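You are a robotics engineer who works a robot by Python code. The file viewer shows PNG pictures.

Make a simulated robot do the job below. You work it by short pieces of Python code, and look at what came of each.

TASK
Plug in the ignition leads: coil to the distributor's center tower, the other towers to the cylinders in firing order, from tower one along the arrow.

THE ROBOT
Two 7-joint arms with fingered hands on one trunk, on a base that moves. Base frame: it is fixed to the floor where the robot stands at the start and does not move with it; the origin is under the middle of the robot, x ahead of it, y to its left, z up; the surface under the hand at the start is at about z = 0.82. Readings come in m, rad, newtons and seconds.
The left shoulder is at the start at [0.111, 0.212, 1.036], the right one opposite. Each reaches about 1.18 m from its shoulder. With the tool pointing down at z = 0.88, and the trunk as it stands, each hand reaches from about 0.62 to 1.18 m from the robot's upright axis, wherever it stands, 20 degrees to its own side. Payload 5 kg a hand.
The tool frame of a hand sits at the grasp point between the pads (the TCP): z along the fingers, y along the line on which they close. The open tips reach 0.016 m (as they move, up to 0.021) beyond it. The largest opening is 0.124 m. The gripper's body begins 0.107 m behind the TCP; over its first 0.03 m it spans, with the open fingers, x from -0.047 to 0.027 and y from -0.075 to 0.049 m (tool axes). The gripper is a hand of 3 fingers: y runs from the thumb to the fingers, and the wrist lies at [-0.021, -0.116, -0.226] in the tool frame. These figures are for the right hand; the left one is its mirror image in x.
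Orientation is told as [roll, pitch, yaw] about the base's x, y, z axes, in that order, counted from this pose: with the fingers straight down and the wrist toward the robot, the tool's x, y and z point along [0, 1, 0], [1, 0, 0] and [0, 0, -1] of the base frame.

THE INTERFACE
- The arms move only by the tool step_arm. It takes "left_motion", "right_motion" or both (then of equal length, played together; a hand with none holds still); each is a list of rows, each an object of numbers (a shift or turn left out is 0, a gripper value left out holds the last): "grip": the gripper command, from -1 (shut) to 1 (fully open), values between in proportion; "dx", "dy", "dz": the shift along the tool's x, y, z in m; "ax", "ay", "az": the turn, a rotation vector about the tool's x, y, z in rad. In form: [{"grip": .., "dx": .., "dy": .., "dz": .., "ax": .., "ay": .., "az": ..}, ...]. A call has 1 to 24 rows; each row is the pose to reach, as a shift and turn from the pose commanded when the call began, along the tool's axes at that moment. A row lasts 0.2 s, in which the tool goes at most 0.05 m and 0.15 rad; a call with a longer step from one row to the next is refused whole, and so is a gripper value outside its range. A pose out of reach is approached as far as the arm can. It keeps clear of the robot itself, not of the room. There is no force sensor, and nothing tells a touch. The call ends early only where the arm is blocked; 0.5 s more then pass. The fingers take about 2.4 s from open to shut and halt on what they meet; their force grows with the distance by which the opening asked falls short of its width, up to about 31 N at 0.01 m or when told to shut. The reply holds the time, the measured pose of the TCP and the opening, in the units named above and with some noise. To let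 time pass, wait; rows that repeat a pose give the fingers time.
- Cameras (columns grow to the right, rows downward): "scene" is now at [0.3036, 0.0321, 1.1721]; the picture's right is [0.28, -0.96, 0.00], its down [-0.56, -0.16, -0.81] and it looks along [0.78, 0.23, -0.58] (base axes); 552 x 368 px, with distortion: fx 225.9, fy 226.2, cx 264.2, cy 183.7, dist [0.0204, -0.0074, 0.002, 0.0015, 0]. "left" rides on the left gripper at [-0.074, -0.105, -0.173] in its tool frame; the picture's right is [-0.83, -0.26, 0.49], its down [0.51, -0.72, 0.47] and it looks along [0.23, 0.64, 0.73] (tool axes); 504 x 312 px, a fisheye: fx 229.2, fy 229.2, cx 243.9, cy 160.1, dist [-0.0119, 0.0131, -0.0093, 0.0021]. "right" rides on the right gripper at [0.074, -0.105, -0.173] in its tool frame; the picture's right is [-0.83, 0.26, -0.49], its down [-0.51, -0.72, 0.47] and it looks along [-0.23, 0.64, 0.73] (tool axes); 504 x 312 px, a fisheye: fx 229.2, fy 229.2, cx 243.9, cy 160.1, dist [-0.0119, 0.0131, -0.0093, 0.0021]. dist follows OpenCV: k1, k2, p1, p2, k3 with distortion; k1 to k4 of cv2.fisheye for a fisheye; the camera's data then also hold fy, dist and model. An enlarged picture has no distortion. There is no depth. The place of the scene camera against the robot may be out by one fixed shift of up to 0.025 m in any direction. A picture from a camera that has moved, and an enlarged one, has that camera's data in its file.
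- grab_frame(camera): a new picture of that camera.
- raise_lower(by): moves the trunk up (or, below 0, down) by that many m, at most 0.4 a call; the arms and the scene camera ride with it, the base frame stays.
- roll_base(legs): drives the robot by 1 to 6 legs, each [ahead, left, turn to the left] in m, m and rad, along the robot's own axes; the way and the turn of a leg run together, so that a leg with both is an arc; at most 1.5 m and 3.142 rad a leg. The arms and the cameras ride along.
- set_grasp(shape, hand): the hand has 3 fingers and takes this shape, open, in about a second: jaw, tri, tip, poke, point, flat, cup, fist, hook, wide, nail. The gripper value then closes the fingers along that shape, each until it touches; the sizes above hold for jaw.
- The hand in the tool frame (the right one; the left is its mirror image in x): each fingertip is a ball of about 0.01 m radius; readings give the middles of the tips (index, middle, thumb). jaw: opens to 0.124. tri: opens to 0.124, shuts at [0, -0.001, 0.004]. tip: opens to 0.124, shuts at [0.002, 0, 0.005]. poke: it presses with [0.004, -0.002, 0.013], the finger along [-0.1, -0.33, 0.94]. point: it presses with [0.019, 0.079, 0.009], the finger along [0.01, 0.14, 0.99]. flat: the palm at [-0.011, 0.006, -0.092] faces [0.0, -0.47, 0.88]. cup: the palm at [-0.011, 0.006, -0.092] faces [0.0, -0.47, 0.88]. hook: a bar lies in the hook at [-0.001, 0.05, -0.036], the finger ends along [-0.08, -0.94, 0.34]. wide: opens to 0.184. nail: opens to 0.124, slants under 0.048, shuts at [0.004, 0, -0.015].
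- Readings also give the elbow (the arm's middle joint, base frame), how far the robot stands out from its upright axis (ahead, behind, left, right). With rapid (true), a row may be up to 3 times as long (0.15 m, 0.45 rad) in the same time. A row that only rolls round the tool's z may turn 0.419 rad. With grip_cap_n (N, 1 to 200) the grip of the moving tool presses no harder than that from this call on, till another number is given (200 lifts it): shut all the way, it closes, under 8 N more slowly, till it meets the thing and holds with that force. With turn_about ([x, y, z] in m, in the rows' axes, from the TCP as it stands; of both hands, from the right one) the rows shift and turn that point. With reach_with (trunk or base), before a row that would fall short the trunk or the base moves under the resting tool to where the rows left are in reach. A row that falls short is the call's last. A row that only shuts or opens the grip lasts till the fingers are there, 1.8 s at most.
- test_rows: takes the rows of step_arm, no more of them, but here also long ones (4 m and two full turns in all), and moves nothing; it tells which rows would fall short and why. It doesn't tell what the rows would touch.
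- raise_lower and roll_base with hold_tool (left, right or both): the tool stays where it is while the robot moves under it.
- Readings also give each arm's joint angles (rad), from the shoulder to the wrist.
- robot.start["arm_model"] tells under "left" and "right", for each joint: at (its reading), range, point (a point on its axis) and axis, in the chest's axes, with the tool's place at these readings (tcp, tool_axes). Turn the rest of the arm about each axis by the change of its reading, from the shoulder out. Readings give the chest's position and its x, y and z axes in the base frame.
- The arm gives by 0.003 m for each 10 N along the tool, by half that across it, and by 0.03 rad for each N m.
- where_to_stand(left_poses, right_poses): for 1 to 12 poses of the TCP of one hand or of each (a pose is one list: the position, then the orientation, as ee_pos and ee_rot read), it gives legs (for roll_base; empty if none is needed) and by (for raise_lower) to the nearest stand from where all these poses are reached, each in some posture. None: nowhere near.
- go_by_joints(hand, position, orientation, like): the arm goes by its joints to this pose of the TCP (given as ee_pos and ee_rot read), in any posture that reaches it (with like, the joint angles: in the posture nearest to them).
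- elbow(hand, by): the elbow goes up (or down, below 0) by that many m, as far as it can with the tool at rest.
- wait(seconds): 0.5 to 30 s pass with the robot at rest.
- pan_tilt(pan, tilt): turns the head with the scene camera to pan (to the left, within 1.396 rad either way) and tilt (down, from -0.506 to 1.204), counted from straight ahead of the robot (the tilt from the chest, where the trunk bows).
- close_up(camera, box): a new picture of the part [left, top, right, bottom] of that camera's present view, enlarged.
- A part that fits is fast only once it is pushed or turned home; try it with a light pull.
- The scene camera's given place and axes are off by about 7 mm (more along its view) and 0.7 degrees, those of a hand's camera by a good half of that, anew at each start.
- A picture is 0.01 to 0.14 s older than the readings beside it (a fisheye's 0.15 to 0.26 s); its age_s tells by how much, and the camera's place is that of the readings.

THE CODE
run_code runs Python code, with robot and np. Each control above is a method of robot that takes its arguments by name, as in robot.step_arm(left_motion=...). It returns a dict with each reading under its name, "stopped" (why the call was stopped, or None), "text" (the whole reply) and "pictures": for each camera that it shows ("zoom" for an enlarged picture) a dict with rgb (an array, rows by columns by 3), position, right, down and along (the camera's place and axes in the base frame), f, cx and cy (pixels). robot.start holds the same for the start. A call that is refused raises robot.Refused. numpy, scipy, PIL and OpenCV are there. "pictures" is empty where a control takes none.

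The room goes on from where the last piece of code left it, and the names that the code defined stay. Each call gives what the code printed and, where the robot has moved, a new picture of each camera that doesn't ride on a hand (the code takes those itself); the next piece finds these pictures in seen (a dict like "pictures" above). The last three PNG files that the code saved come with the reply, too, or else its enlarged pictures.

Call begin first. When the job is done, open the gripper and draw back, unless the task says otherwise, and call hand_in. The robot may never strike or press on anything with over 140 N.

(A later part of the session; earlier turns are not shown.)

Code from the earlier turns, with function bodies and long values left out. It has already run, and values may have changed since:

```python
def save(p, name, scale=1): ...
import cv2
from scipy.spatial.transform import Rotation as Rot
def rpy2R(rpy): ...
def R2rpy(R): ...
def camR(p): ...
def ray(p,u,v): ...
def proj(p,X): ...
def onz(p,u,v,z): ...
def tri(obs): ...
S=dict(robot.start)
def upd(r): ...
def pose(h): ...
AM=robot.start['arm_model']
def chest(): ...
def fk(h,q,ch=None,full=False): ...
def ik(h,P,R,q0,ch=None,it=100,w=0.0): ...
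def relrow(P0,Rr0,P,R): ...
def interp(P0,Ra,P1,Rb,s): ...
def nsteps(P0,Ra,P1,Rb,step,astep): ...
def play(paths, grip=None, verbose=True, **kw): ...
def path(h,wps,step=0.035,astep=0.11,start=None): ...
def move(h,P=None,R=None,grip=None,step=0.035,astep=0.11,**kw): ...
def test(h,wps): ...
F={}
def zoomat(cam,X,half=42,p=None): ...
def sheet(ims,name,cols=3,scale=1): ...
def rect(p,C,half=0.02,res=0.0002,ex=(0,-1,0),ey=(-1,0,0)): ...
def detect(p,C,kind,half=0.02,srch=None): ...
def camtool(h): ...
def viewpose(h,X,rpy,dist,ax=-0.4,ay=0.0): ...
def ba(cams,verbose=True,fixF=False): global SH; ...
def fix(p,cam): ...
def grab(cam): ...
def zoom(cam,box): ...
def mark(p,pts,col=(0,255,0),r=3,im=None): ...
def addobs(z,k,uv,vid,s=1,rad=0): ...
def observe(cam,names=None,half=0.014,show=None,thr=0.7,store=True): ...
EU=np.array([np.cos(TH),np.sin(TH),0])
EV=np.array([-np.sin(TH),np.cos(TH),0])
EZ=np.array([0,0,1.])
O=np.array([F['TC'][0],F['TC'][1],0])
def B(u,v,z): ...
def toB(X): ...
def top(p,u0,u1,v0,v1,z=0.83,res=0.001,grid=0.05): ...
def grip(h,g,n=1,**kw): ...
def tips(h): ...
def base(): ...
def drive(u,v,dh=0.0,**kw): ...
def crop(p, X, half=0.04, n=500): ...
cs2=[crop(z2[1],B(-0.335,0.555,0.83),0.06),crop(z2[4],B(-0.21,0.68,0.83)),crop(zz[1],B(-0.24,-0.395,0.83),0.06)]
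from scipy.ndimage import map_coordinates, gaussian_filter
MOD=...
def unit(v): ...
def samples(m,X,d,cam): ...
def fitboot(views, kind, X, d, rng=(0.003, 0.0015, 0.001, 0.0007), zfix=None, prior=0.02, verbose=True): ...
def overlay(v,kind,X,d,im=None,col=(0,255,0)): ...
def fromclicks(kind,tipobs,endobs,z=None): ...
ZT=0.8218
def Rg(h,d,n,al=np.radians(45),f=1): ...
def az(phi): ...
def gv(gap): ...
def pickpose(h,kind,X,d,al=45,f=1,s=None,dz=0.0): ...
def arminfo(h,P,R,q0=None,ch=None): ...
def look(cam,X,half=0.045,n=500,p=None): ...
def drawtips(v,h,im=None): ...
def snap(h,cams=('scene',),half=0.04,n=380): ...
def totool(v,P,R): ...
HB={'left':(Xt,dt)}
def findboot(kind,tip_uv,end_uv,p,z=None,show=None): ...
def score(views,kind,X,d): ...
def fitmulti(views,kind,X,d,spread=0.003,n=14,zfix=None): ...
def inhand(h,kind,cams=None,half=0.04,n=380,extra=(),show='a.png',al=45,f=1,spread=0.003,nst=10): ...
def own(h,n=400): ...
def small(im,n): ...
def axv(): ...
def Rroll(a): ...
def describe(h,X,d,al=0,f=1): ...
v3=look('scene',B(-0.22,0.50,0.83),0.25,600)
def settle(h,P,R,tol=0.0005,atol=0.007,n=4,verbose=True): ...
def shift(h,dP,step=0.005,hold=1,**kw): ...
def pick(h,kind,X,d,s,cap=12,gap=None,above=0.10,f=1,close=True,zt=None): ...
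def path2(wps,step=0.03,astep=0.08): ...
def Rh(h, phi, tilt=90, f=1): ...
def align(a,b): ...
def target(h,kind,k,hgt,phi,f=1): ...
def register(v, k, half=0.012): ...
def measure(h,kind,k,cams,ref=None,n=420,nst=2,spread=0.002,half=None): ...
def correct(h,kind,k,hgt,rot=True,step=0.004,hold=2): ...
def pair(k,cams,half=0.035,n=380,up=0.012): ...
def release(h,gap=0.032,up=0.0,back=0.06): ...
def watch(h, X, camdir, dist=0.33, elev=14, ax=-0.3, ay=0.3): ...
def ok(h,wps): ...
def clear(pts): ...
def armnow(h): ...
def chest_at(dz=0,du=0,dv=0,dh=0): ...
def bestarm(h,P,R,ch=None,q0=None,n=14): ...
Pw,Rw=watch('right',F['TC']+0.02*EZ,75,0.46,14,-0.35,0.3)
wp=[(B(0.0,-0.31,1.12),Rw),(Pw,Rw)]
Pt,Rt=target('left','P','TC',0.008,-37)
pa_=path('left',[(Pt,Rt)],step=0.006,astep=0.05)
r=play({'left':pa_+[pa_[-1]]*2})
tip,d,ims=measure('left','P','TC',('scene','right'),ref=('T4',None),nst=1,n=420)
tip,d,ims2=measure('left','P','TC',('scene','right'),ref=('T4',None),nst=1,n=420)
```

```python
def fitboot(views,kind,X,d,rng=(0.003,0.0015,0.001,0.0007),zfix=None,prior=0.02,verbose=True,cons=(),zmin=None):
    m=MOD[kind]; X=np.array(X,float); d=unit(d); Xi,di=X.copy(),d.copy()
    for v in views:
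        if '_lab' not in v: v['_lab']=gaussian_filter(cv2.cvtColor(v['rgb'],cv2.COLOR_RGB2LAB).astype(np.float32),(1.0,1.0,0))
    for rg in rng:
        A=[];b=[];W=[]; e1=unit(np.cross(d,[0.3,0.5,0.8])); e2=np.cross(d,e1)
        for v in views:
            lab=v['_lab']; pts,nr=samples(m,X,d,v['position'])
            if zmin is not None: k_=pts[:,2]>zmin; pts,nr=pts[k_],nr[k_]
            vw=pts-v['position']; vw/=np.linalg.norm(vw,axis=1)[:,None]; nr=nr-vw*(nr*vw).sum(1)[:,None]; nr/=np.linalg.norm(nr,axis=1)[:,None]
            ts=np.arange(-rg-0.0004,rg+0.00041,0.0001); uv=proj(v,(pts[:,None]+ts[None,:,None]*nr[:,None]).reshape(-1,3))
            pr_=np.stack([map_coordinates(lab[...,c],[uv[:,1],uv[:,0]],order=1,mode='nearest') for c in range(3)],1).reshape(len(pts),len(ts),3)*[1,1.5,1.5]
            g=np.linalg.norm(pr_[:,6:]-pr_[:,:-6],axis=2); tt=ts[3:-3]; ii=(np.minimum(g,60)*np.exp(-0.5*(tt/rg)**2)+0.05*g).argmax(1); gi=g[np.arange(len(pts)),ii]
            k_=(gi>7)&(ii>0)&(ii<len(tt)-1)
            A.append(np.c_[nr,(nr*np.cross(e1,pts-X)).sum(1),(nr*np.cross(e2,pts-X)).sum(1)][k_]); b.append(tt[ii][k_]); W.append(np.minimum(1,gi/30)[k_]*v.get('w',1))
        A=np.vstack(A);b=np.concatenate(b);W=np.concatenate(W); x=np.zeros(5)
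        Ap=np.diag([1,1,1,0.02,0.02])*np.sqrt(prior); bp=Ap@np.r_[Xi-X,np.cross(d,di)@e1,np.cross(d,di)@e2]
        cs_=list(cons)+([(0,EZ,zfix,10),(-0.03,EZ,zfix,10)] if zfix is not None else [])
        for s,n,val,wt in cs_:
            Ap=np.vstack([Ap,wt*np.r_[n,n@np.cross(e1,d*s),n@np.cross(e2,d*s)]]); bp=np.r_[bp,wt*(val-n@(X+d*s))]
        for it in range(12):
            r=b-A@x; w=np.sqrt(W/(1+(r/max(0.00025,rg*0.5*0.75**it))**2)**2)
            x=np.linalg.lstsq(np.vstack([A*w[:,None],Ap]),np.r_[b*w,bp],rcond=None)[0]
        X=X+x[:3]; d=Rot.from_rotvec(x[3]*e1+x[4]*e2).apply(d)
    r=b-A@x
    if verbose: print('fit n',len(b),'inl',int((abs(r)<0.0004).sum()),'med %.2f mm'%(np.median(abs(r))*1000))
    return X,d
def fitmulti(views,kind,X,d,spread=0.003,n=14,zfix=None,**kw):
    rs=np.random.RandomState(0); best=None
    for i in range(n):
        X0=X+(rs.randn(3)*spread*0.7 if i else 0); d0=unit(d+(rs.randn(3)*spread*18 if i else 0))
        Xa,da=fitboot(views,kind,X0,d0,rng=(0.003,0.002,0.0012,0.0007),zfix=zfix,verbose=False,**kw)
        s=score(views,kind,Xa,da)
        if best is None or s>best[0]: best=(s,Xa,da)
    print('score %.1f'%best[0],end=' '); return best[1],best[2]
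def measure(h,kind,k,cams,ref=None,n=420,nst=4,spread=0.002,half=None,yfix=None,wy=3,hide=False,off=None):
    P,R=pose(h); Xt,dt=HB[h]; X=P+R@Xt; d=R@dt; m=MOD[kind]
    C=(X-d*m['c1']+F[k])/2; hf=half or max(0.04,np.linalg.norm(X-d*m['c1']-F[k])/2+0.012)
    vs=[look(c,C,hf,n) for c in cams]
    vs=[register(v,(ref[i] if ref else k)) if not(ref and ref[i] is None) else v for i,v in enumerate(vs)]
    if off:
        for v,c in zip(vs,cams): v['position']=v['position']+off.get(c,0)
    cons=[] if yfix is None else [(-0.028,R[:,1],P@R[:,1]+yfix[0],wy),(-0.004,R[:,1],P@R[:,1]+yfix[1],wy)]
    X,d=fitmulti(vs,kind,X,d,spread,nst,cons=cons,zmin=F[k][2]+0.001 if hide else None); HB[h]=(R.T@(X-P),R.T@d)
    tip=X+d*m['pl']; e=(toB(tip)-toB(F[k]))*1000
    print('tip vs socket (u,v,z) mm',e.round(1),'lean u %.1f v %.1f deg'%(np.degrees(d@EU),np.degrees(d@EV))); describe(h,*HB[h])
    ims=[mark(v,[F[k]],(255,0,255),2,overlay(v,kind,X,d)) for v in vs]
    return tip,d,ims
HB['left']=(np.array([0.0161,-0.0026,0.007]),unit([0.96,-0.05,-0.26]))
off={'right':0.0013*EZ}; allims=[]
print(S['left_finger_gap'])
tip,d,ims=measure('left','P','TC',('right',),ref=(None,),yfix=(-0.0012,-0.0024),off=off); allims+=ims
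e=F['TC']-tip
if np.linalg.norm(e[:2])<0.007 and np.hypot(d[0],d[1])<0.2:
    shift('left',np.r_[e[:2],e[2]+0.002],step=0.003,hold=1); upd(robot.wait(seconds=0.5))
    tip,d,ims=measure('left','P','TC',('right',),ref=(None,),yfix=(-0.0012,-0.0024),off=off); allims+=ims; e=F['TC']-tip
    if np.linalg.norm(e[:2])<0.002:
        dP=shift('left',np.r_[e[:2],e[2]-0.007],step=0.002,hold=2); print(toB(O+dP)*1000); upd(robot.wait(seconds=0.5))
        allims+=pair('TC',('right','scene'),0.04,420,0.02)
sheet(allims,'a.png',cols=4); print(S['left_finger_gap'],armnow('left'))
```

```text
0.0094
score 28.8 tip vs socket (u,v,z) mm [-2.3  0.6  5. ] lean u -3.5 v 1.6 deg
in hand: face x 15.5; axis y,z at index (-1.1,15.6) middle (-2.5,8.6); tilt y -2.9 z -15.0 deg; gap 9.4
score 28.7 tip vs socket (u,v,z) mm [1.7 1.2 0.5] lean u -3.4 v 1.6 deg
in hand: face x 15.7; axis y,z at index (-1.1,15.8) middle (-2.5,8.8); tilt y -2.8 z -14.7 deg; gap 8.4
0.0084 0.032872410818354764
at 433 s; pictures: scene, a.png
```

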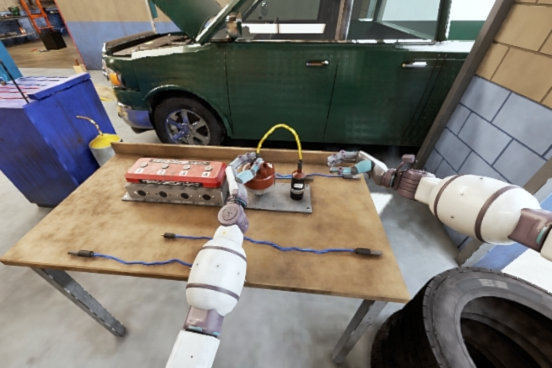

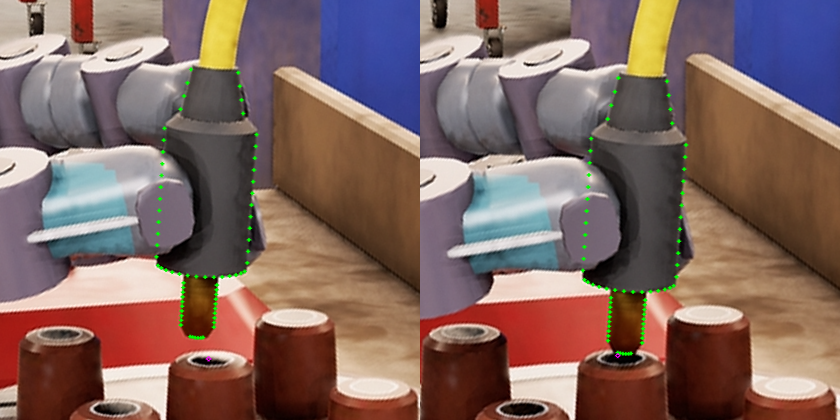

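```python
allims=[]
for it in range(3):
    e=F['TC']-tip; dP=shift('left',np.r_[e[:2]*0.8,e[2]+0.001],step=0.003,hold=2); upd(robot.wait(seconds=0.5)); print((toB(O+dP)*1000).round(1))
    tip,d,ims=measure('left','P','TC',('right',),ref=(None,),yfix=(-0.0012,-0.0024),off=off,nst=2); e=F['TC']-tip
    if np.linalg.norm(e[:2])<0.0012: break
allims+=ims
if np.linalg.norm(e[:2])<0.0015:
    dP=shift('left',np.r_[e[:2]*0.5,e[2]-0.007],step=0.002,hold=2); print(toB(O+dP)*1000); upd(robot.wait(seconds=0.5))
    allims+=pair('TC',('right','scene'),0.04,420,0.02)
sheet(allims,'a.png',cols=4); print(S['left_finger_gap'],armnow('left'))
```

```text
[-1.7 -2.4  1.1]
score 29.3 tip vs socket (u,v,z) mm [-0.4 -0.8  1.8] lean u -3.2 v 1.4 deg
in hand: face x 15.3; axis y,z at index (-1.1,15.1) middle (-2.5,8.2); tilt y -2.9 z -14.6 deg; gap 8.4
[-0.7619  0.624  -9.5   ]
0.0079 0.03068853751099164
at 438 s; pictures: scene, a.png
```

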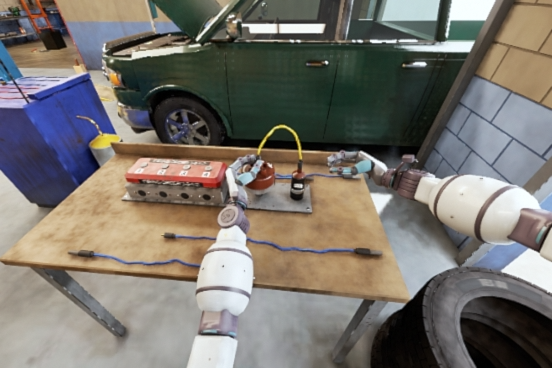

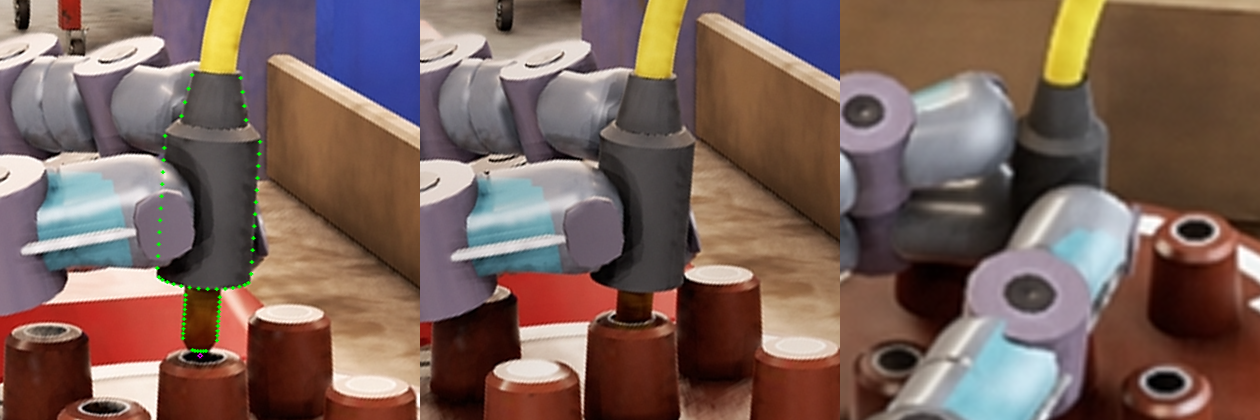

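```python
dP=shift('left',-0.0025*EZ,step=0.001,hold=2); print(toB(O+dP)*1000)
grip('left',gv(0.029),2); upd(robot.wait(seconds=0.5))
ims=pair('TC',('right','scene'),0.04,380,0.02)
def onboot(h,k,phi,up,f=1,zin=0.003,yin=-0.001):
    R=Rh(h,phi,90,f); return F[k]+EZ*up-R@np.array([0,yin,zin]),R
Pn,Rn=onboot('left','TC',-36,0.0045+0.021)
P,R=pose('left'); wp=[(P+0.004*EZ,R),(Pn,Rn)]
pa_=path('left',wp,step=0.003,astep=0.04); play({'left':pa_+[pa_[-1]]*2}); upd(robot.wait(seconds=0.5))
ims+=pair('TC',('right','scene'),0.04,380,0.02)+[small(own('left'),380)]
sheet(ims,'a.png',cols=5); print(S['left_finger_gap'],armnow('left'))
```

```text
[ 0.692  -0.5011 -0.8   ]
left at [0.876  0.0922 1.0061] [-1.573 -0.001  1.207] err [-1.61   -1.803  -1.1561] mm 0.004 gap 0.0307
0.0307 0.06426563031034743
at 444 s; pictures: scene, a.png
```

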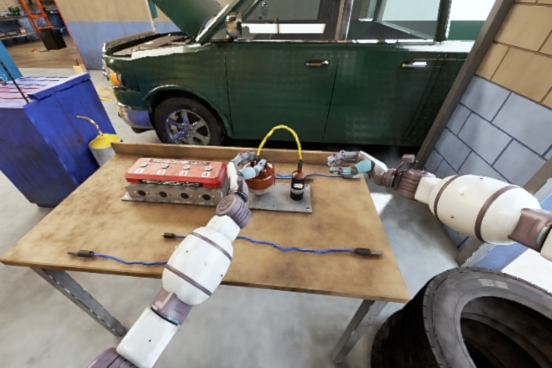

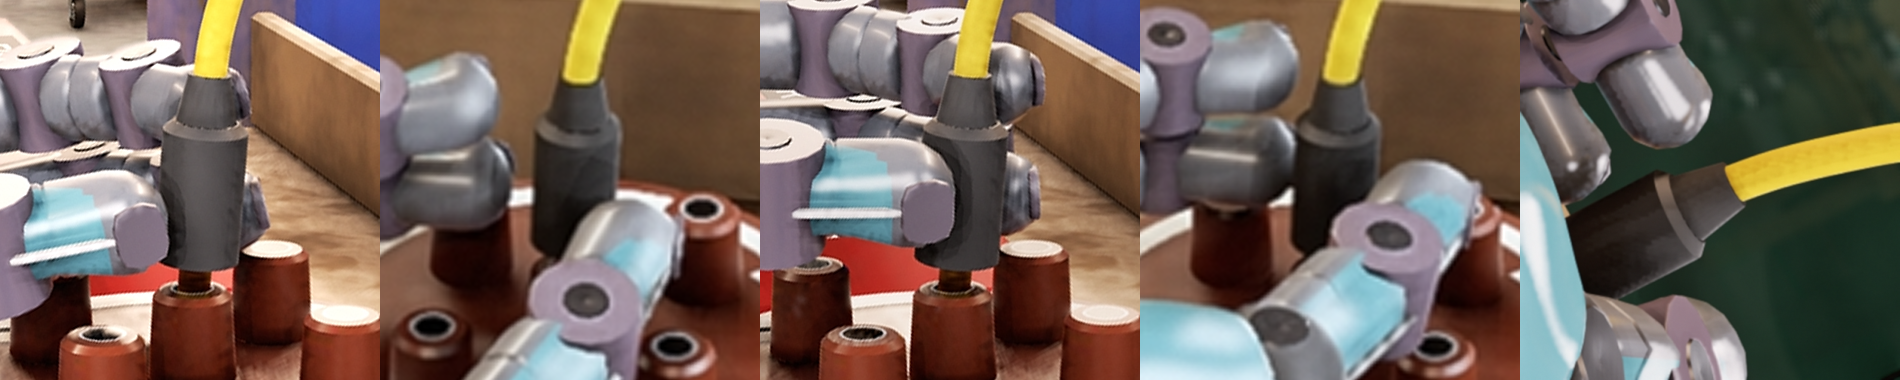

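```python
shift('left',np.r_[(Pn-pose('left')[0])[:2]*0.8,0],hold=2); print((toB(pose('left')[0])-toB(Pn))*1000)
grip('left',-1,3,grip_cap_n=15); print(tips('left').ravel(),S['left_finger_gap'])
ims=[]; z0=pose('left')[0][2]
for i,dz_ in enumerate((0.005,0.003,0.003)):
    r_=shift('left',-dz_*EZ,step=0.0015,hold=2); print('down',(z0-pose('left')[0][2])*1000,(toB(pose('left')[0])-toB(Pn))*1000,tips('left')[:,0]); upd(robot.wait(seconds=0.5))
    ims+=pair('TC',('right',),0.035,420,0.015)
sheet(ims+pair('TC',('scene',),0.035,420,0.015),'a.png',cols=4)
```

```text
[ 0.6136  0.7617 -1.2561]
[-0.0116  0.0142  0.0045  0.0119  0.0154  0.0049 -0.0002 -0.0182  0.0026] 0.0142
down -0.7999999999999119 [-0.0614  0.947  -0.4561] [-0.0129  0.0131 -0.0011]
down 0.7999999999999119 [-0.1049  1.1664 -2.0561] [-0.0126  0.0131 -0.0011]
down 2.8999999999999027 [-1.1826  1.7734 -4.1561] [-0.0126  0.0131 -0.0011]
at 451 s; pictures: scene, a.png
```

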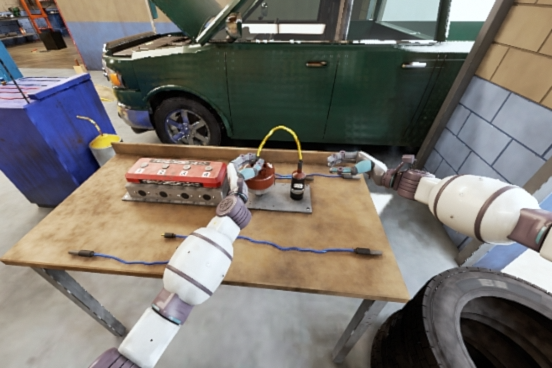

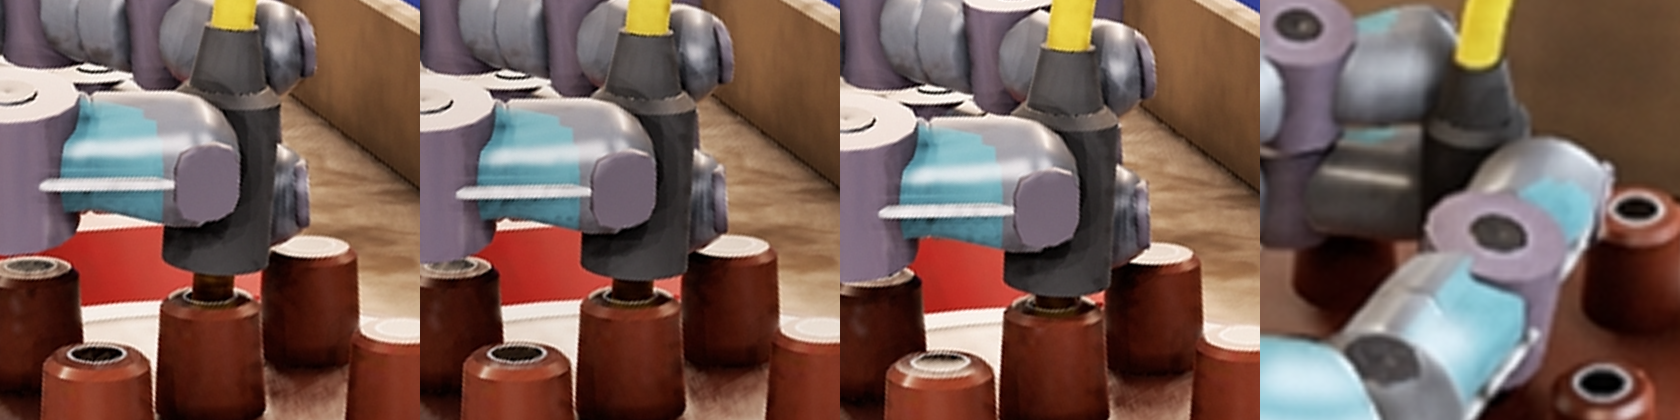

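```python
ims=[]
for i in range(4):
    r_=shift('left',-0.0025*EZ-(0.001*EV if i==0 else 0),step=0.0015,hold=2); dn=(z0-pose('left')[0][2])*1000; print('down',dn,(toB(pose('left')[0])-toB(Pn))*1000,tips('left')[:,0]); upd(robot.wait(seconds=0.5))
    ims+=pair('TC',('right',),0.035,420,0.015)
    if dn>6.3: break
sheet(ims,'a.png',cols=4)
```

```text
down 5.800000000000027 [-1.0107 -0.2441 -7.0561] [-0.0111  0.0131  0.0003]
down 5.400000000000071 [-0.9748  0.2645 -6.6561] [-0.013   0.0131 -0.0007]
down 6.299999999999972 [ 0.6136  0.7617 -7.5561] [-0.013   0.012  -0.0007]
down 7.199999999999984 [-1.1676  0.3175 -8.4561] [-0.0118  0.0125 -0.0023]
at 457 s; pictures: scene, a.png
```

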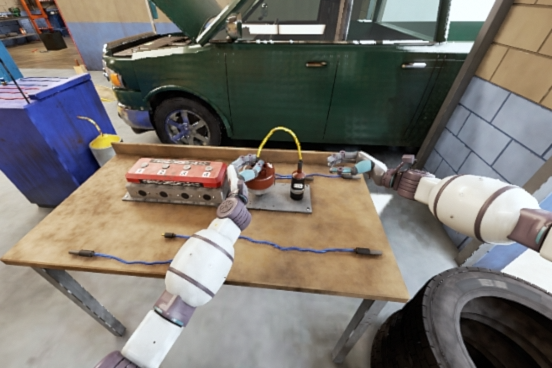

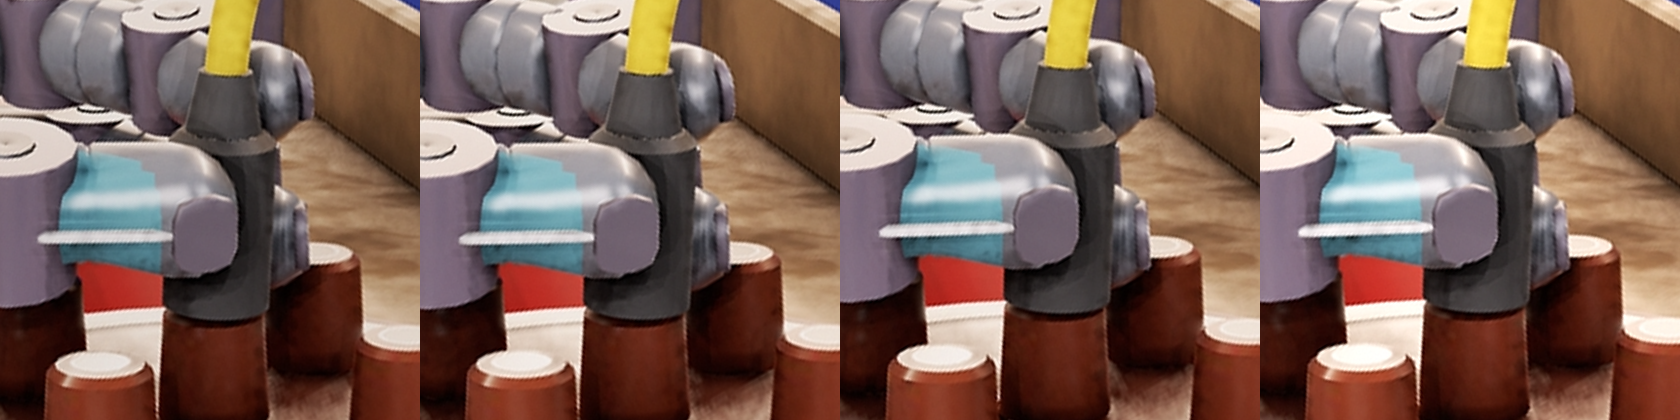

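```python
shift('left',0.009*EZ,step=0.003,hold=1); print((z0-pose('left')[0][2])*1000)
grip('left',-1,3,grip_cap_n=3)
shift('left',0.008*EZ,step=0.002,hold=2); print((z0-pose('left')[0][2])*1000); upd(robot.wait(seconds=0.5))
ims=pair('TC',('right',),0.035,420,0.015)
release('left',0.03,up=0.008,back=0.09); upd(robot.wait(seconds=0.5))
ims+=pair('TC',('right','scene'),0.035,420,0.015)+[look('scene',B(0,-0.06,1.03),0.15,420)]
sheet(ims,'a.png',cols=4)
```

```text
6.000000000000005
3.3000000000000806
at 465 s; pictures: scene, a.png
```

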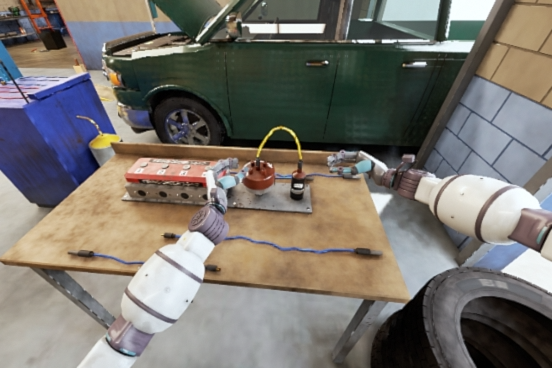

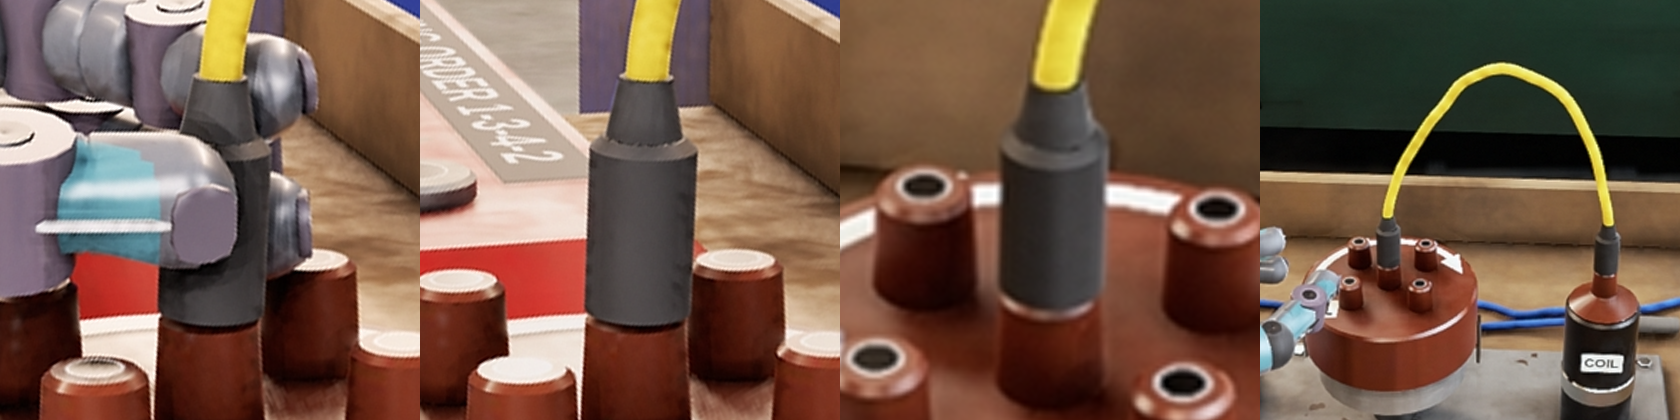

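```python
BOXES=[((-0.39,0.25),(-0.465,0.8),ZT),((-0.065,0.065),(0.135,0.535),0.955),((0.25,0.27),(-0.465,0.8),0.89),((-0.06,0.06),(-0.06,0.06),0.985),((-0.028,0.028),(-0.188,-0.132),1.02)]
def boxdist(Q):
    return np.min([np.sqrt(np.maximum(np.maximum(u[0]-Q[:,0],Q[:,0]-u[1]),0)**2+np.maximum(np.maximum(v[0]-Q[:,1],Q[:,1]-v[1]),0)**2+np.maximum(Q[:,2]-z,0)**2) for u,v,z in BOXES],0)
def clear(pts):
    a,b,c=toB(pts[3]),toB(pts[5]),toB(pts[6]); s=np.linspace(0,1,21)[:,None]; Q=a+(b-a)*s; r=np.interp(s[:,0],[0,0.2,0.65,1],[0.065,0.075,0.07,0.055])
    return float((boxdist(np.vstack([Q,c]))-np.r_[r,0.045]).min())
def predict(h,pa_,q=None,ch=None):
    q=np.array(S[h+'_joint angles'] if q is None else q); cl=[]; em=0
    for P,R in pa_:
        q,e=ik(h,P,R,q,ch,it=30); em=max(em,e); cl.append(clear(fk(h,q,ch,True)[2]))
    return min(cl),em,q
def go(h,wps,step=0.035,astep=0.11,minc=0.015,hold=0,verbose=True):
    P0,Ra=pose(h); w2=[]
    for P,R in wps:
        P0=np.array(P,float) if P is not None else P0; Ra=Ra if R is None else R; w2.append((P0,Ra))
    ok(h,w2); pa_=path(h,w2,step,astep); pa_+=[pa_[-1]]*hold; i=0
    while i<len(pa_):
        n=24
        c,em,q=predict(h,pa_[i:i+n])
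        if c<0.07: n=6; c,em,q=predict(h,pa_[i:i+n])
        if c<minc:
            upd(robot.elbow(hand=h,by=0.15)); c,em,q=predict(h,pa_[i:i+n]); print('raised elbow; clearance %.3f'%c)
            if c<minc: raise Exception('arm too low')
        r=play({h:pa_[i:i+n]},verbose=False); i+=n
        if r['stopped'] or np.linalg.norm(pose(h)[0]-pa_[min(i,len(pa_))-1][0])>0.012: raise Exception('short')
    P,R=pose(h)
    if verbose: print(h,'at',toB(P),'err',((toB(P)-toB(w2[-1][0]))*1000).round(1),'gap',S[h+'_finger_gap'],'clear %.3f'%armnow(h),'q',np.round(S[h+'_joint angles'],2))
P,R=pose('left'); go('left',[(P+0.08*EZ-0.03*EU,R),(B(-0.2,0.3,1.15),Rh('left',-70,50))])
P,R=pose('right'); go('right',[(B(-0.1,-0.33,1.08),R),(B(-0.22,-0.42,1.08),Rh('right',90,20))])
upd(robot.wait(seconds=0.5))
v3=look('scene',B(-0.26,0.05,0.83),0.55,900); save(v3,'a.png')
```

```text
left at [-0.2013  0.2986  1.1511] err [-1.3 -1.4  1.1] gap 0.0302 clear 0.353 q [ 1.03  1.5  -0.86  1.94  1.51 -0.47  1.08]
right hand would fall short: row 2 (row 2: joint 3, 7 at its end (1 is at the shoulder); short by 0.06 m and 0.436 rad; another posture of the arm reaches the last pose; with reach_with the robot looks for a place from which the rows are in reach)
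right fingertips at the last pose, as now bent (base frame): [[0.799, -0.351, 1.078], [0.805, -0.373, 1.07], [0.751, -0.377, 1.075]]
Traceback (most recent call last):
  File "code68", line 30, in <module>
    P,R=pose('right'); go('right',[(B(-0.1,-0.33,1.08),R),(B(-0.22,-0.42,1.08),Rh('right',90,20))])
                       ~~^^^^^^^^^^^^^^^^^^^^^^^^^^^^^^^^^^^^^^^^^^^^^^^^^^^^^^^^^^^^^^^^^^^^^^^^^^
  File "code68", line 17, in go
    ok(h,w2); pa_=path(h,w2,step,astep); pa_+=[pa_[-1]]*hold; i=0
    ~~^^^^^^
  File "code57", line 4, in ok
    if 'every row is in reach' not in t: print(t); raise Exception('out of reach')
                                                   ^^^^^^^^^^^^^^^^^^^^^^^^^^^^^^^
Exception: out of reach
at 468 s; pictures: scene
```

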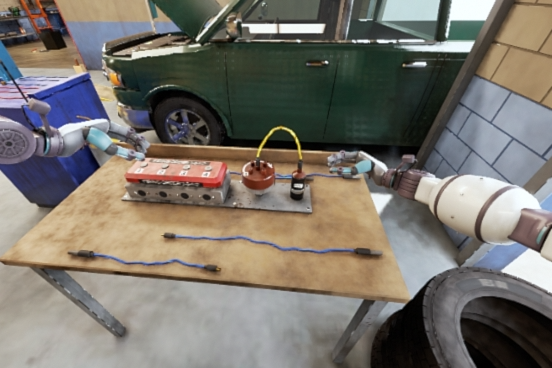

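```python
print(S['right_joint angles'],toB(S['right_elbow']),S['chest position'],base())
show=[]; ps=grab('scene')
BS=findboot('S',(381.5,254),(353,250),ps,show=show); save({'rgb':show[0]},'a.png')
qn=[1.5,0.7,-0.4,1.7,1.2,-1.5,0.6]
Pp=BS[0]-BS[1]*0.02; Rp=Rg('right',BS[1],-EZ,0.0)
for z in(0.836,1.1):
    q=arminfo('right',np.r_[Pp[:2],z],Rp,qn); print(clear(fk('right',q,full=True)[2]))
```

```text
[1.417, 0.785, -1.531, 1.155, 0.093, 0.578, 2.663] [-0.524  -0.6261  1.1936] [0.0657, -0.2353, 1.3457] [-0.8897 -0.0978 -0.01  ]
fit n 67 inl 51 med 0.12 mm
boot [-0.2442 -0.3941  0.8328] az -89.3
right e 0.0002 [ 0.62  0.86 -0.64  1.96  0.47 -1.17  0.76] elbow [-0.72 -0.66  1.04] wrist [-0.33 -0.4   1.02]
0.15083839380063152
right e 0.0000 [ 1.02  0.96 -0.59  2.15  0.83 -1.56  0.79] elbow [-0.64 -0.69  1.15] wrist [-0.33 -0.4   1.28]
0.36132024619532677
at 468 s; pictures: a.png
```

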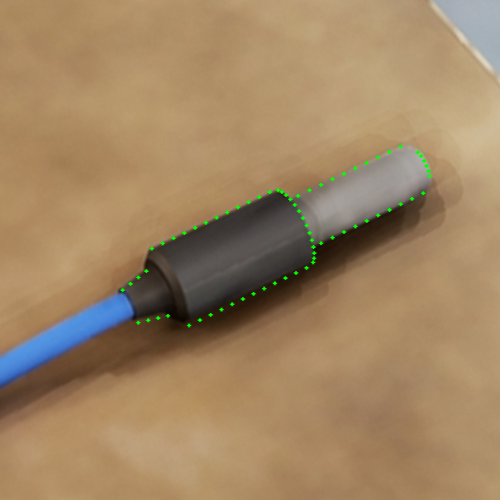

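```python
vB=look('scene',BS[0],0.06)
sets=[([vB,cs2[2]],BS),([cs2[0]],fromclicks('S',[(cs2[0],88,221)],[(cs2[0],456,310)],z=ZT+0.0105))]
def total():
    t=0; out=[]
    for vs,(X,d) in sets:
        X,d=fitboot(vs,'S',X,d,zfix=ZT+MOD['S']['r'] if len(vs)==1 else None,verbose=False); t+=score(vs,'S',X,d); out.append((vs,(X,d)))
    return t,out
for rep in range(2):
    for key,vals in dict(r=[0.0100,0.0103,0.0106,0.0109,0.0112],pr=[0.0062,0.0065,0.0068,0.0071],pl=[0.036,0.037,0.038,0.039,0.040,0.041],c1=[0.047,0.048,0.05,0.052],cr0=[0.006,0.0065,0.007],cr1=[0.004,0.0044,0.0048]).items():
        best=[]
        for v in vals: MOD['S'][key]=v; best.append((total()[0],v))
        MOD['S'][key]=max(best)[1]; sets=total()[1]
print(MOD['S']); BS=sets[0][1]; print(toB(BS[0]),BS[1]@EU,BS[1][2])
sheet([overlay(v,'S',*x) for vs,x in sets for v in vs],'a.png')
P,R=pose('right'); go('right',[(B(-0.1,-0.36,1.15),R)])
Pp=BS[0]-BS[1]*0.02; Rp=Rg('right',unit([BS[1][0],BS[1][1],0]),-EZ,0.0)
def gj(h,P,R,like):
    q,e=ik(h,P,R,like); r=upd(robot.go_by_joints(hand=h,position=[float(x) for x in P],orientation=[float(x) for x in R2rpy(R)],like=[float(x) for x in q]))
    print(h,'at',toB(pose(h)[0]),np.round(S[h+'_joint angles'],2),'clear %.3f'%armnow(h))
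gj('right',B(-0.24,-0.39,1.13),Rp,qn)
```

```text
{'r': 0.0103, 'L': 0.038, 'pr': 0.0071, 'pl': 0.04, 'ch': 0.0015, 'c0': 0.04, 'c1': 0.05, 'cr0': 0.0065, 'cr1': 0.0044}
[-0.2433 -0.3948  0.8324] 0.005724694915788353 -0.005170680933507019
right at [-0.1027 -0.3598  1.1499] err [-2.7  0.2 -0.1] gap 0.0301 clear 0.306 q [ 1.62  1.11 -1.62  1.5   0.02  0.54  2.85]
right at [-0.2396 -0.3896  1.1302] [ 1.05  0.98 -0.56  2.13  0.88 -1.59  0.75] clear 0.380
at 474 s; pictures: scene, a.png
```

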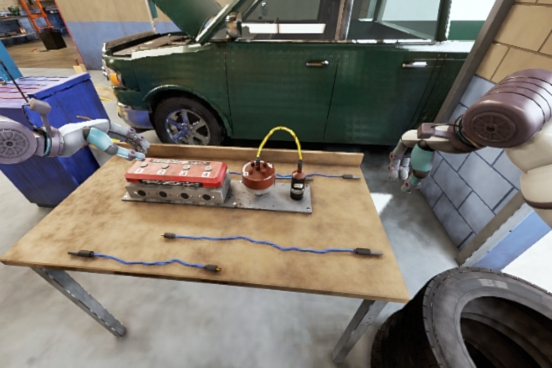

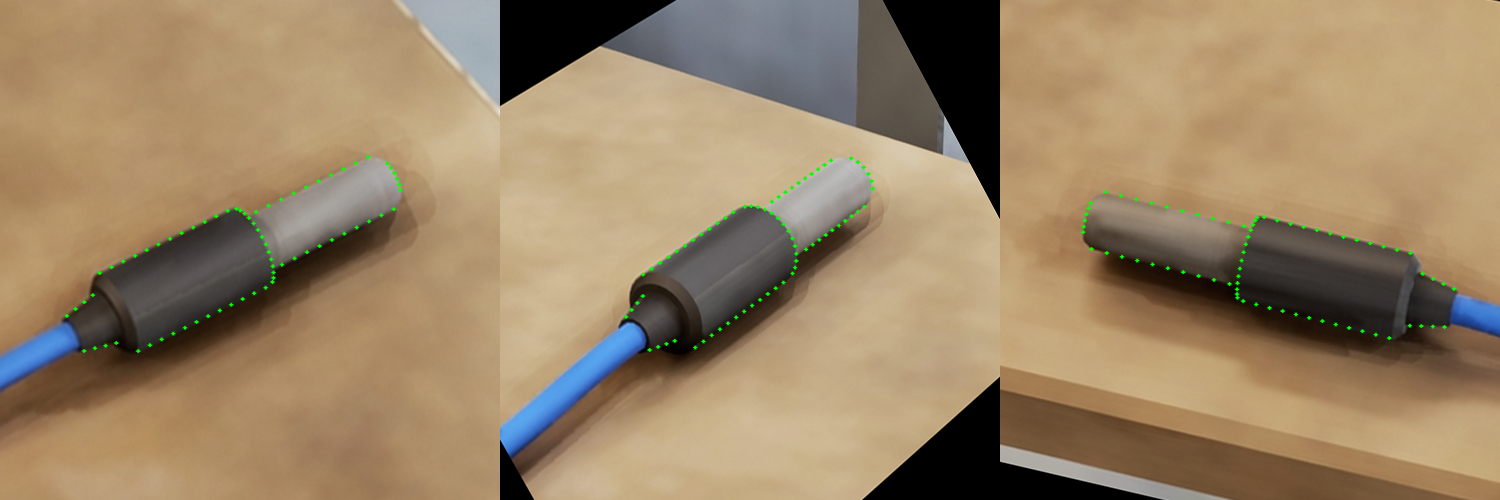

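```python
MOD['S'].update(r=0.0105,pr=0.0069,pl=0.0395)
go('left',[(B(-0.25,0.45,1.15),Rh('left',-70,50))])
BS=fitboot([look('scene',BS[0],0.06)],'S',*BS,zfix=ZT+0.0105)
PR,RR=pick('right','S',*BS,s=0.021,cap=12)
shift('right',0.02*EZ); upd(robot.wait(seconds=0.5))
vs,ims=inhand('right','S',cams=('scene','right'),show=None,nst=3,al=0)
sheet(ims+[small(own('right'),380)],'a.png',cols=5)
wp=[(B(-0.243,-0.33,1.05),Rh('right',90,0)),(B(-0.243,-0.15,1.3),Rh('right',120,-50)),(B(-0.2,-0.0,1.5),Rh('right',150,-90)),(B(-0.2,0.0,1.72),Rh('right',150,-90)),(B(-0.025,0.025,1.72),Rh('right',150,-90))]
print(test('right',wp)); print(predict('right',path('right',wp)))
```

```text
left at [-0.2456  0.45    1.1519] err [ 4.4 -0.   1.9] gap 0.0302 clear 0.387 q [ 1.02  1.69 -0.96  1.75  2.35 -0.46  0.24]
fit n 69 inl 63 med 0.07 mm
right at [ 0.7439 -0.3357  0.8671] [0.002 0.001 0.274] err [-0.6211 -2.8853  1.1   ] mm 0.004 gap 0.0337
right settled [np.float64(1.4), np.float64(1.1), np.float64(1.3), np.float64(1.9)] err [-0.2 -0.   0.3] 0.006 gap 0.0337 elbow [-0.7  -0.67  1.06]
down: err [0.6 0.8 0.7]
gap 0.0159 [ 0.0129  0.0148  0.005  -0.0133  0.0148  0.0051  0.     -0.0229  0.0044]
score 11.3 in hand: face x -21.4; axis y,z at index (-3.0,6.4) middle (-2.8,6.3); tilt y 0.6 z -0.1 deg; gap 15.2
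every row is in reach
right fingertips at the last pose, as now bent (base frame): [[0.859, 0.122, 1.706], [0.859, 0.122, 1.731], [0.848, 0.088, 1.719]]
(0.20206866909969629, np.float64(0.00015301227397270897), array([ 2.3473,  0.1338, -1.4024,  1.2719,  0.5938, -1.1596, -0.3823]))
at 487 s; pictures: scene, a.png
```

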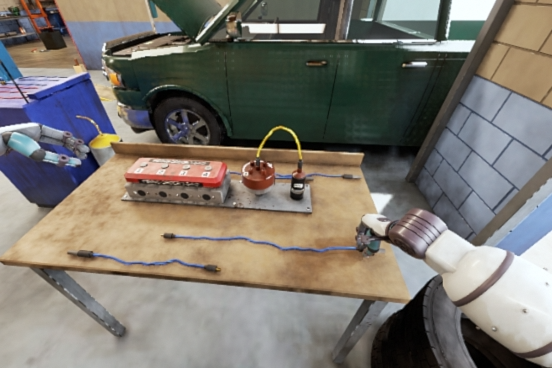

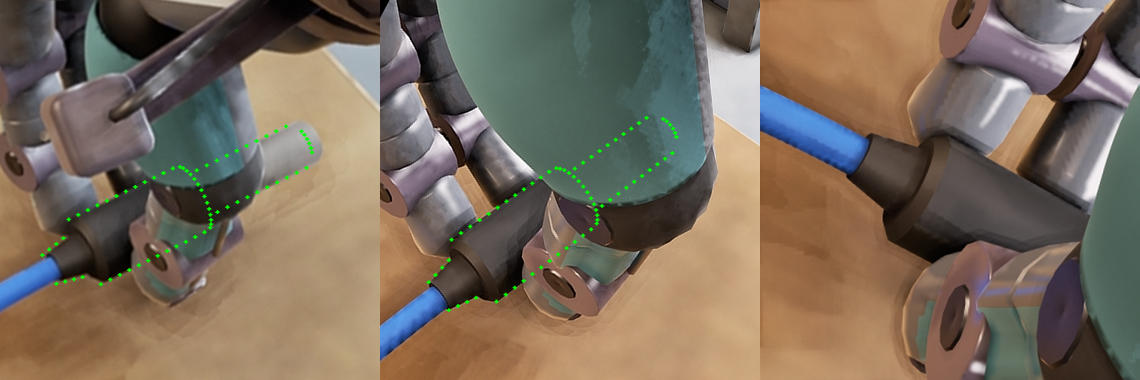

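```python
go('right',[(B(-0.243,-0.33,1.05),Rh('right',90,0)),(B(-0.243,-0.15,1.28),Rh('right',115,-45)),(B(-0.23,0.0,1.47),Rh('right',150,-90))],step=0.03,astep=0.09)
ia=[look('scene',B(-0.24,0.05,1.0),0.3,450)]
go('right',[(B(-0.23,0.02,1.60),None)],step=0.012)
ia.append(look('scene',B(-0.23,0.02,1.0),0.2,450)); upd(robot.wait(seconds=2)); ia.append(look('scene',B(-0.23,0.02,1.0),0.2,450))
sheet(ia+[small(own('right'),450)],'a.png',cols=4)
```

```text
right at [-0.2299  0.0007  1.4696] err [ 0.1  0.7 -0.4] gap 0.0152 clear 0.580 q [ 2.48  0.3  -1.74  2.12  0.51 -1.58  0.26]
right at [-0.2293  0.0186  1.5998] err [ 0.7 -1.4 -0.2] gap 0.0138 clear 0.690 q [ 2.59  0.28 -1.61  1.94  0.69 -1.48  0.09]
at 501 s; pictures: scene, a.png
```

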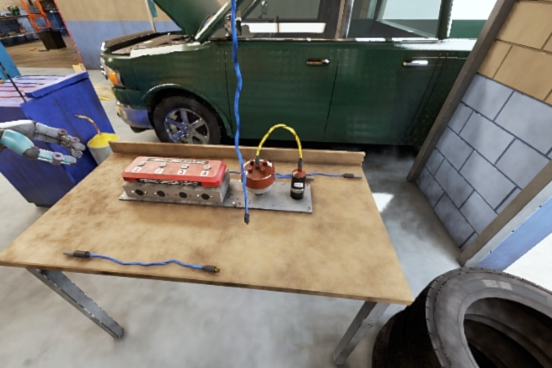

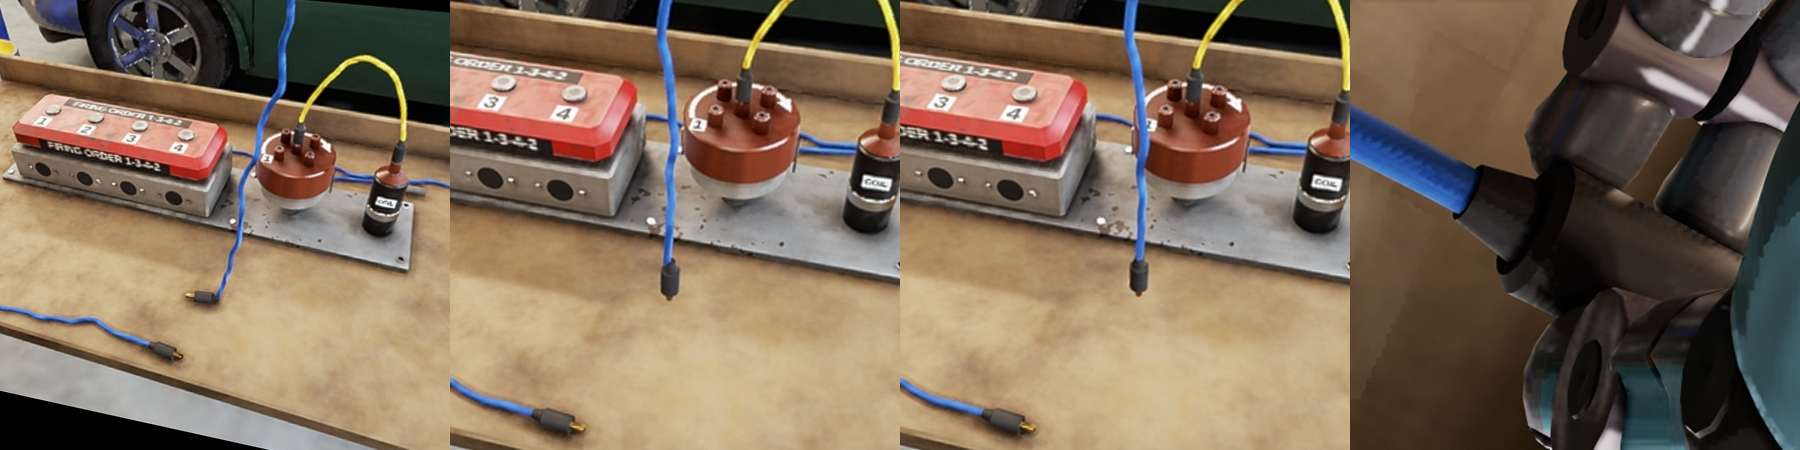

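```python
go('right',[(B(-0.23,0.02,1.75),None)],step=0.025)
Pw,Rw=watch('left',F['T1']+0.02*EZ,-62,0.36,22,-0.35,0.25); print(toB(Pw),R2rpy(Rw),predict('left',path('left',[(Pw,Rw)])))
go('left',[(Pw,Rw)])
def smooth(h,P1,T,hold=1):
    P0,R=pose(h); n=max(2,int(round(T/0.2))); s=(np.arange(1,n+1)/n); s=s-np.sin(2*np.pi*s)/(2*np.pi)
    rows=[relrow(P0,R,P0+(P1-P0)*x,R) for x in s]; rows+=[rows[-1]]*hold
    return upd(robot.step_arm(**{h+'_motion':rows[:24]}))
smooth('right',B(-0.07,0.05,1.75),3.4)
ia=[]; C=B(-0.07,0.05,1.05)
for i in range(4):
    ia+=[look('scene',C,0.07,300),look('left',C,0.07,300)]; upd(robot.wait(seconds=0.5 if i<2 else 3))
sheet(ia[0::2]+ia[1::2],'a.png',cols=4)
```

```text
right at [-0.2303  0.0197  1.7492] err [-0.3 -0.3 -0.8] gap 0.0142 clear 0.759 q [ 2.66  0.25 -1.46  1.69  0.83 -1.43 -0.18]
[-0.0686  0.1958  1.0022] [-1.2568  0.1078  0.4368] (0.09910069284078525, np.float64(0.0001490367120307428), array([ 1.0284,  1.0003, -0.8932,  1.432 ,  2.2847, -0.4709,  0.2503]))
left at [-0.0718  0.1945  1.003 ] err [-3.2 -1.3  0.8] gap 0.0302 clear 0.102 q [ 1.03  1.   -0.89  1.45  2.28 -0.47  0.26]
at 517 s; pictures: scene, a.png
```

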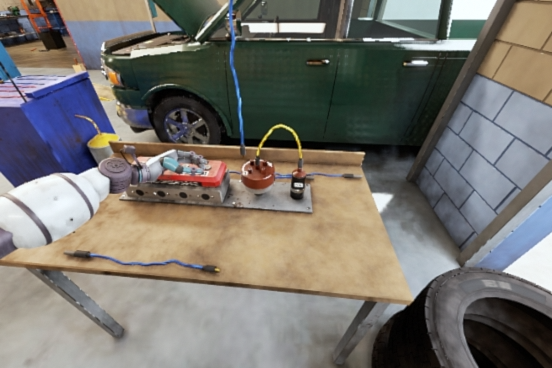

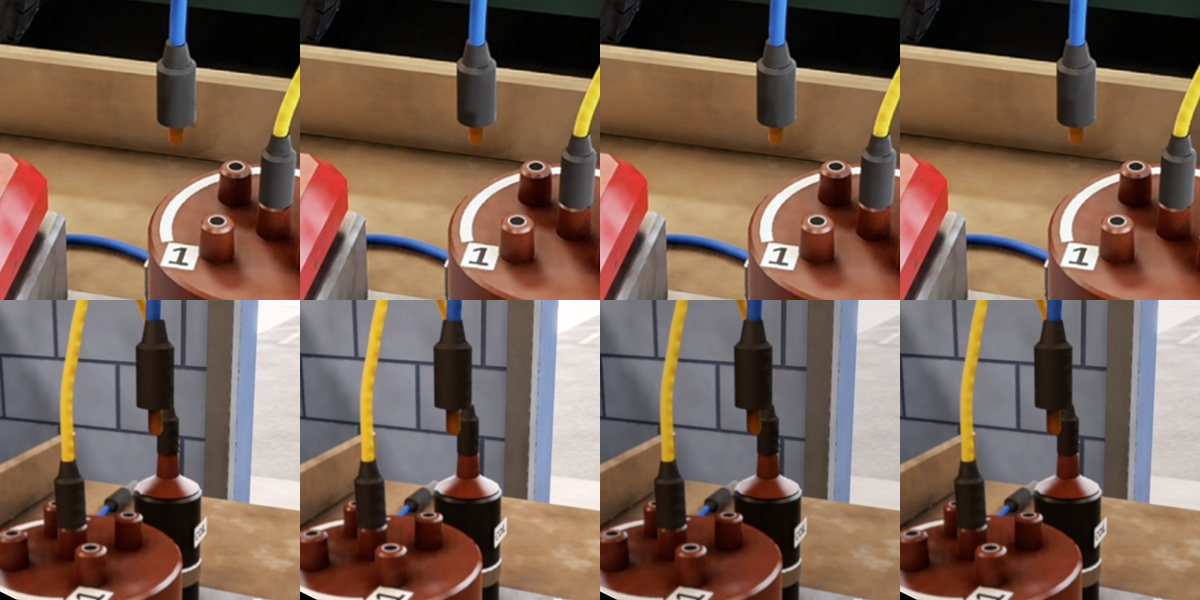

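```python
def hangmeasure(X,k,cams,ref=None,nst=6,spread=0.003,n=420,kind='P'):
    m=MOD[kind]; C=(X+EZ*m['c1']+F[k])/2; hf=max(0.04,np.linalg.norm(X+EZ*m['c1']-F[k])/2+0.012)
    vs=[look(c,C,hf,n) for c in cams]
    vs=[register(v,(ref[i] if ref else k)) if not(ref and ref[i] is None) else v for i,v in enumerate(vs)]
    X,d=fitmulti(vs,kind,X,-EZ,spread,nst); tip=X+d*m['pl']
    print('tip vs socket',((toB(tip)-toB(F[k]))*1000).round(1),'lean %.1f %.1f'%(np.degrees(d@EU),np.degrees(d@EV)))
    return X,tip,[mark(v,[F[k]],(255,0,255),2,overlay(v,kind,X,d)) for v in vs]
Tp,e=tri([(ia[6],175,143),(ia[7],154,134)]); print(toB(Tp),e)
X,tip,ims=hangmeasure(Tp+EZ*0.0145,'T1',('scene','left'))
def hangstep(h,X,tip,k,hgt,gain=1.0):
    dP=(F[k]+hgt*EZ-tip)*gain; P0=pose(h)[0]; smooth(h,P0+dP,1.7 if np.linalg.norm(dP)>0.006 else 0.8); upd(robot.wait(seconds=1.2))
    return X+pose(h)[0]-P0
X=hangstep('right',X,tip,'T1',0.012)
X,tip,ims2=hangmeasure(X,'T1',('scene','left'))
sheet(ims+ims2,'a.png',cols=4)
```

```text
[-0.0677  0.0383  1.0541] [0.0001964057696937063, 0.00019640576969412064]
[T1 0.80 0.2mm] [T1 0.66 1.1mm] score 26.8 tip vs socket [-42.7  12.4  72.4] lean -0.3 -0.4
[T1 0.78 0.2mm] [T1 0.79 0.9mm] score 25.3 tip vs socket [ 1.  -0.1 11.2] lean -0.0 -0.7
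at 521 s; pictures: scene, a.png
```

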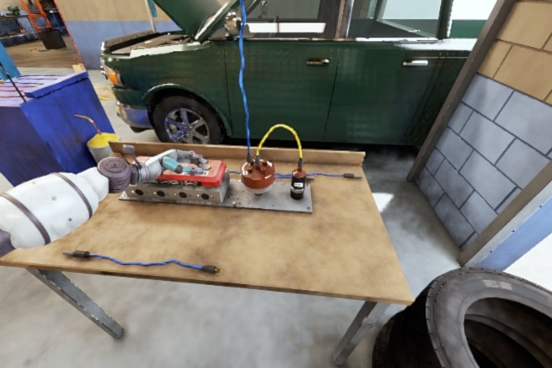

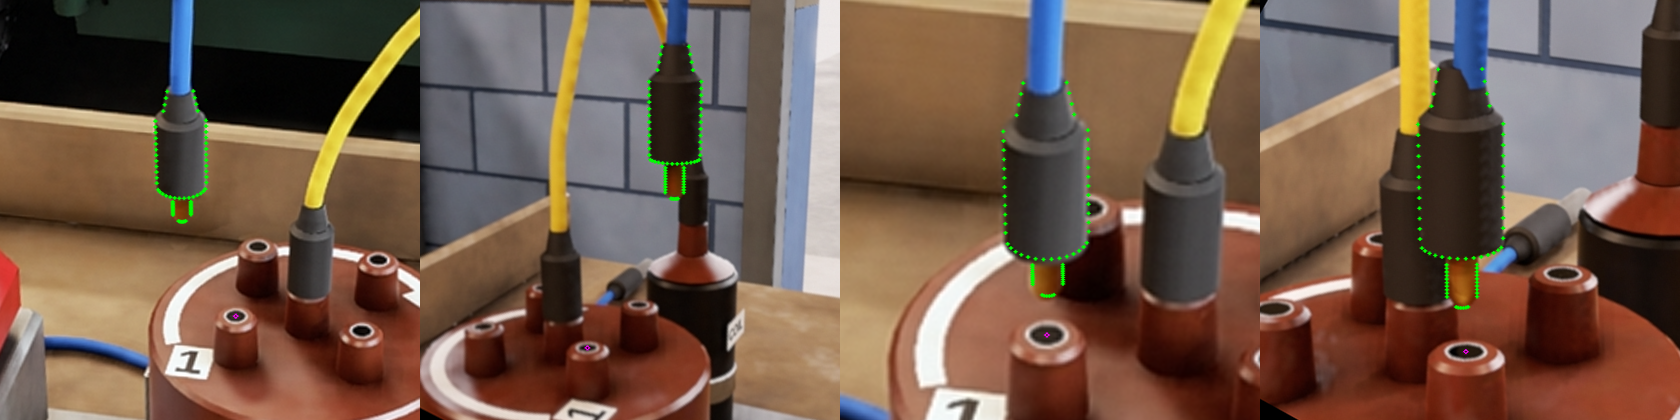

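```python
def hanginsert(h,X,tip,k,cams,ref=None,tol=0.0009):
    for it in range(5):
        X=hangstep(h,X,tip,k,0.003,1.0 if it==0 else 0.8)
        X,tip,ims=hangmeasure(X,k,cams,ref,nst=3,spread=0.002); e=F[k]-tip
        if np.linalg.norm(e[:2])<tol and e[2]<0: break
    else: return X,tip,ims,False
    smooth(h,pose(h)[0]+np.r_[e[:2]*0.5,e[2]-0.012],1.7); upd(robot.wait(seconds=1.0))
    return X,tip,ims+pair(k,cams,0.04,420,0.02),True
X,tip,ims,done=hanginsert('right',X,tip,'T1',('scene','left')); print(done)
sheet(ims,'a.png',cols=4)
```

```text
[T1 0.73 0.4mm] [T1 0.74 0.8mm] score 26.3 tip vs socket [-1.3 -0.2  3.4] lean 0.1 -0.9
[T1 0.70 0.3mm] [T1 0.71 1.0mm] score 27.1 tip vs socket [ 2.2 -0.   2.5] lean 0.5 -1.2
[T1 0.72 0.3mm] [T1 0.74 0.9mm] score 26.8 tip vs socket [-0.4  0.   2.9] lean 0.4 -1.0
True
at 532 s; pictures: scene, a.png
```

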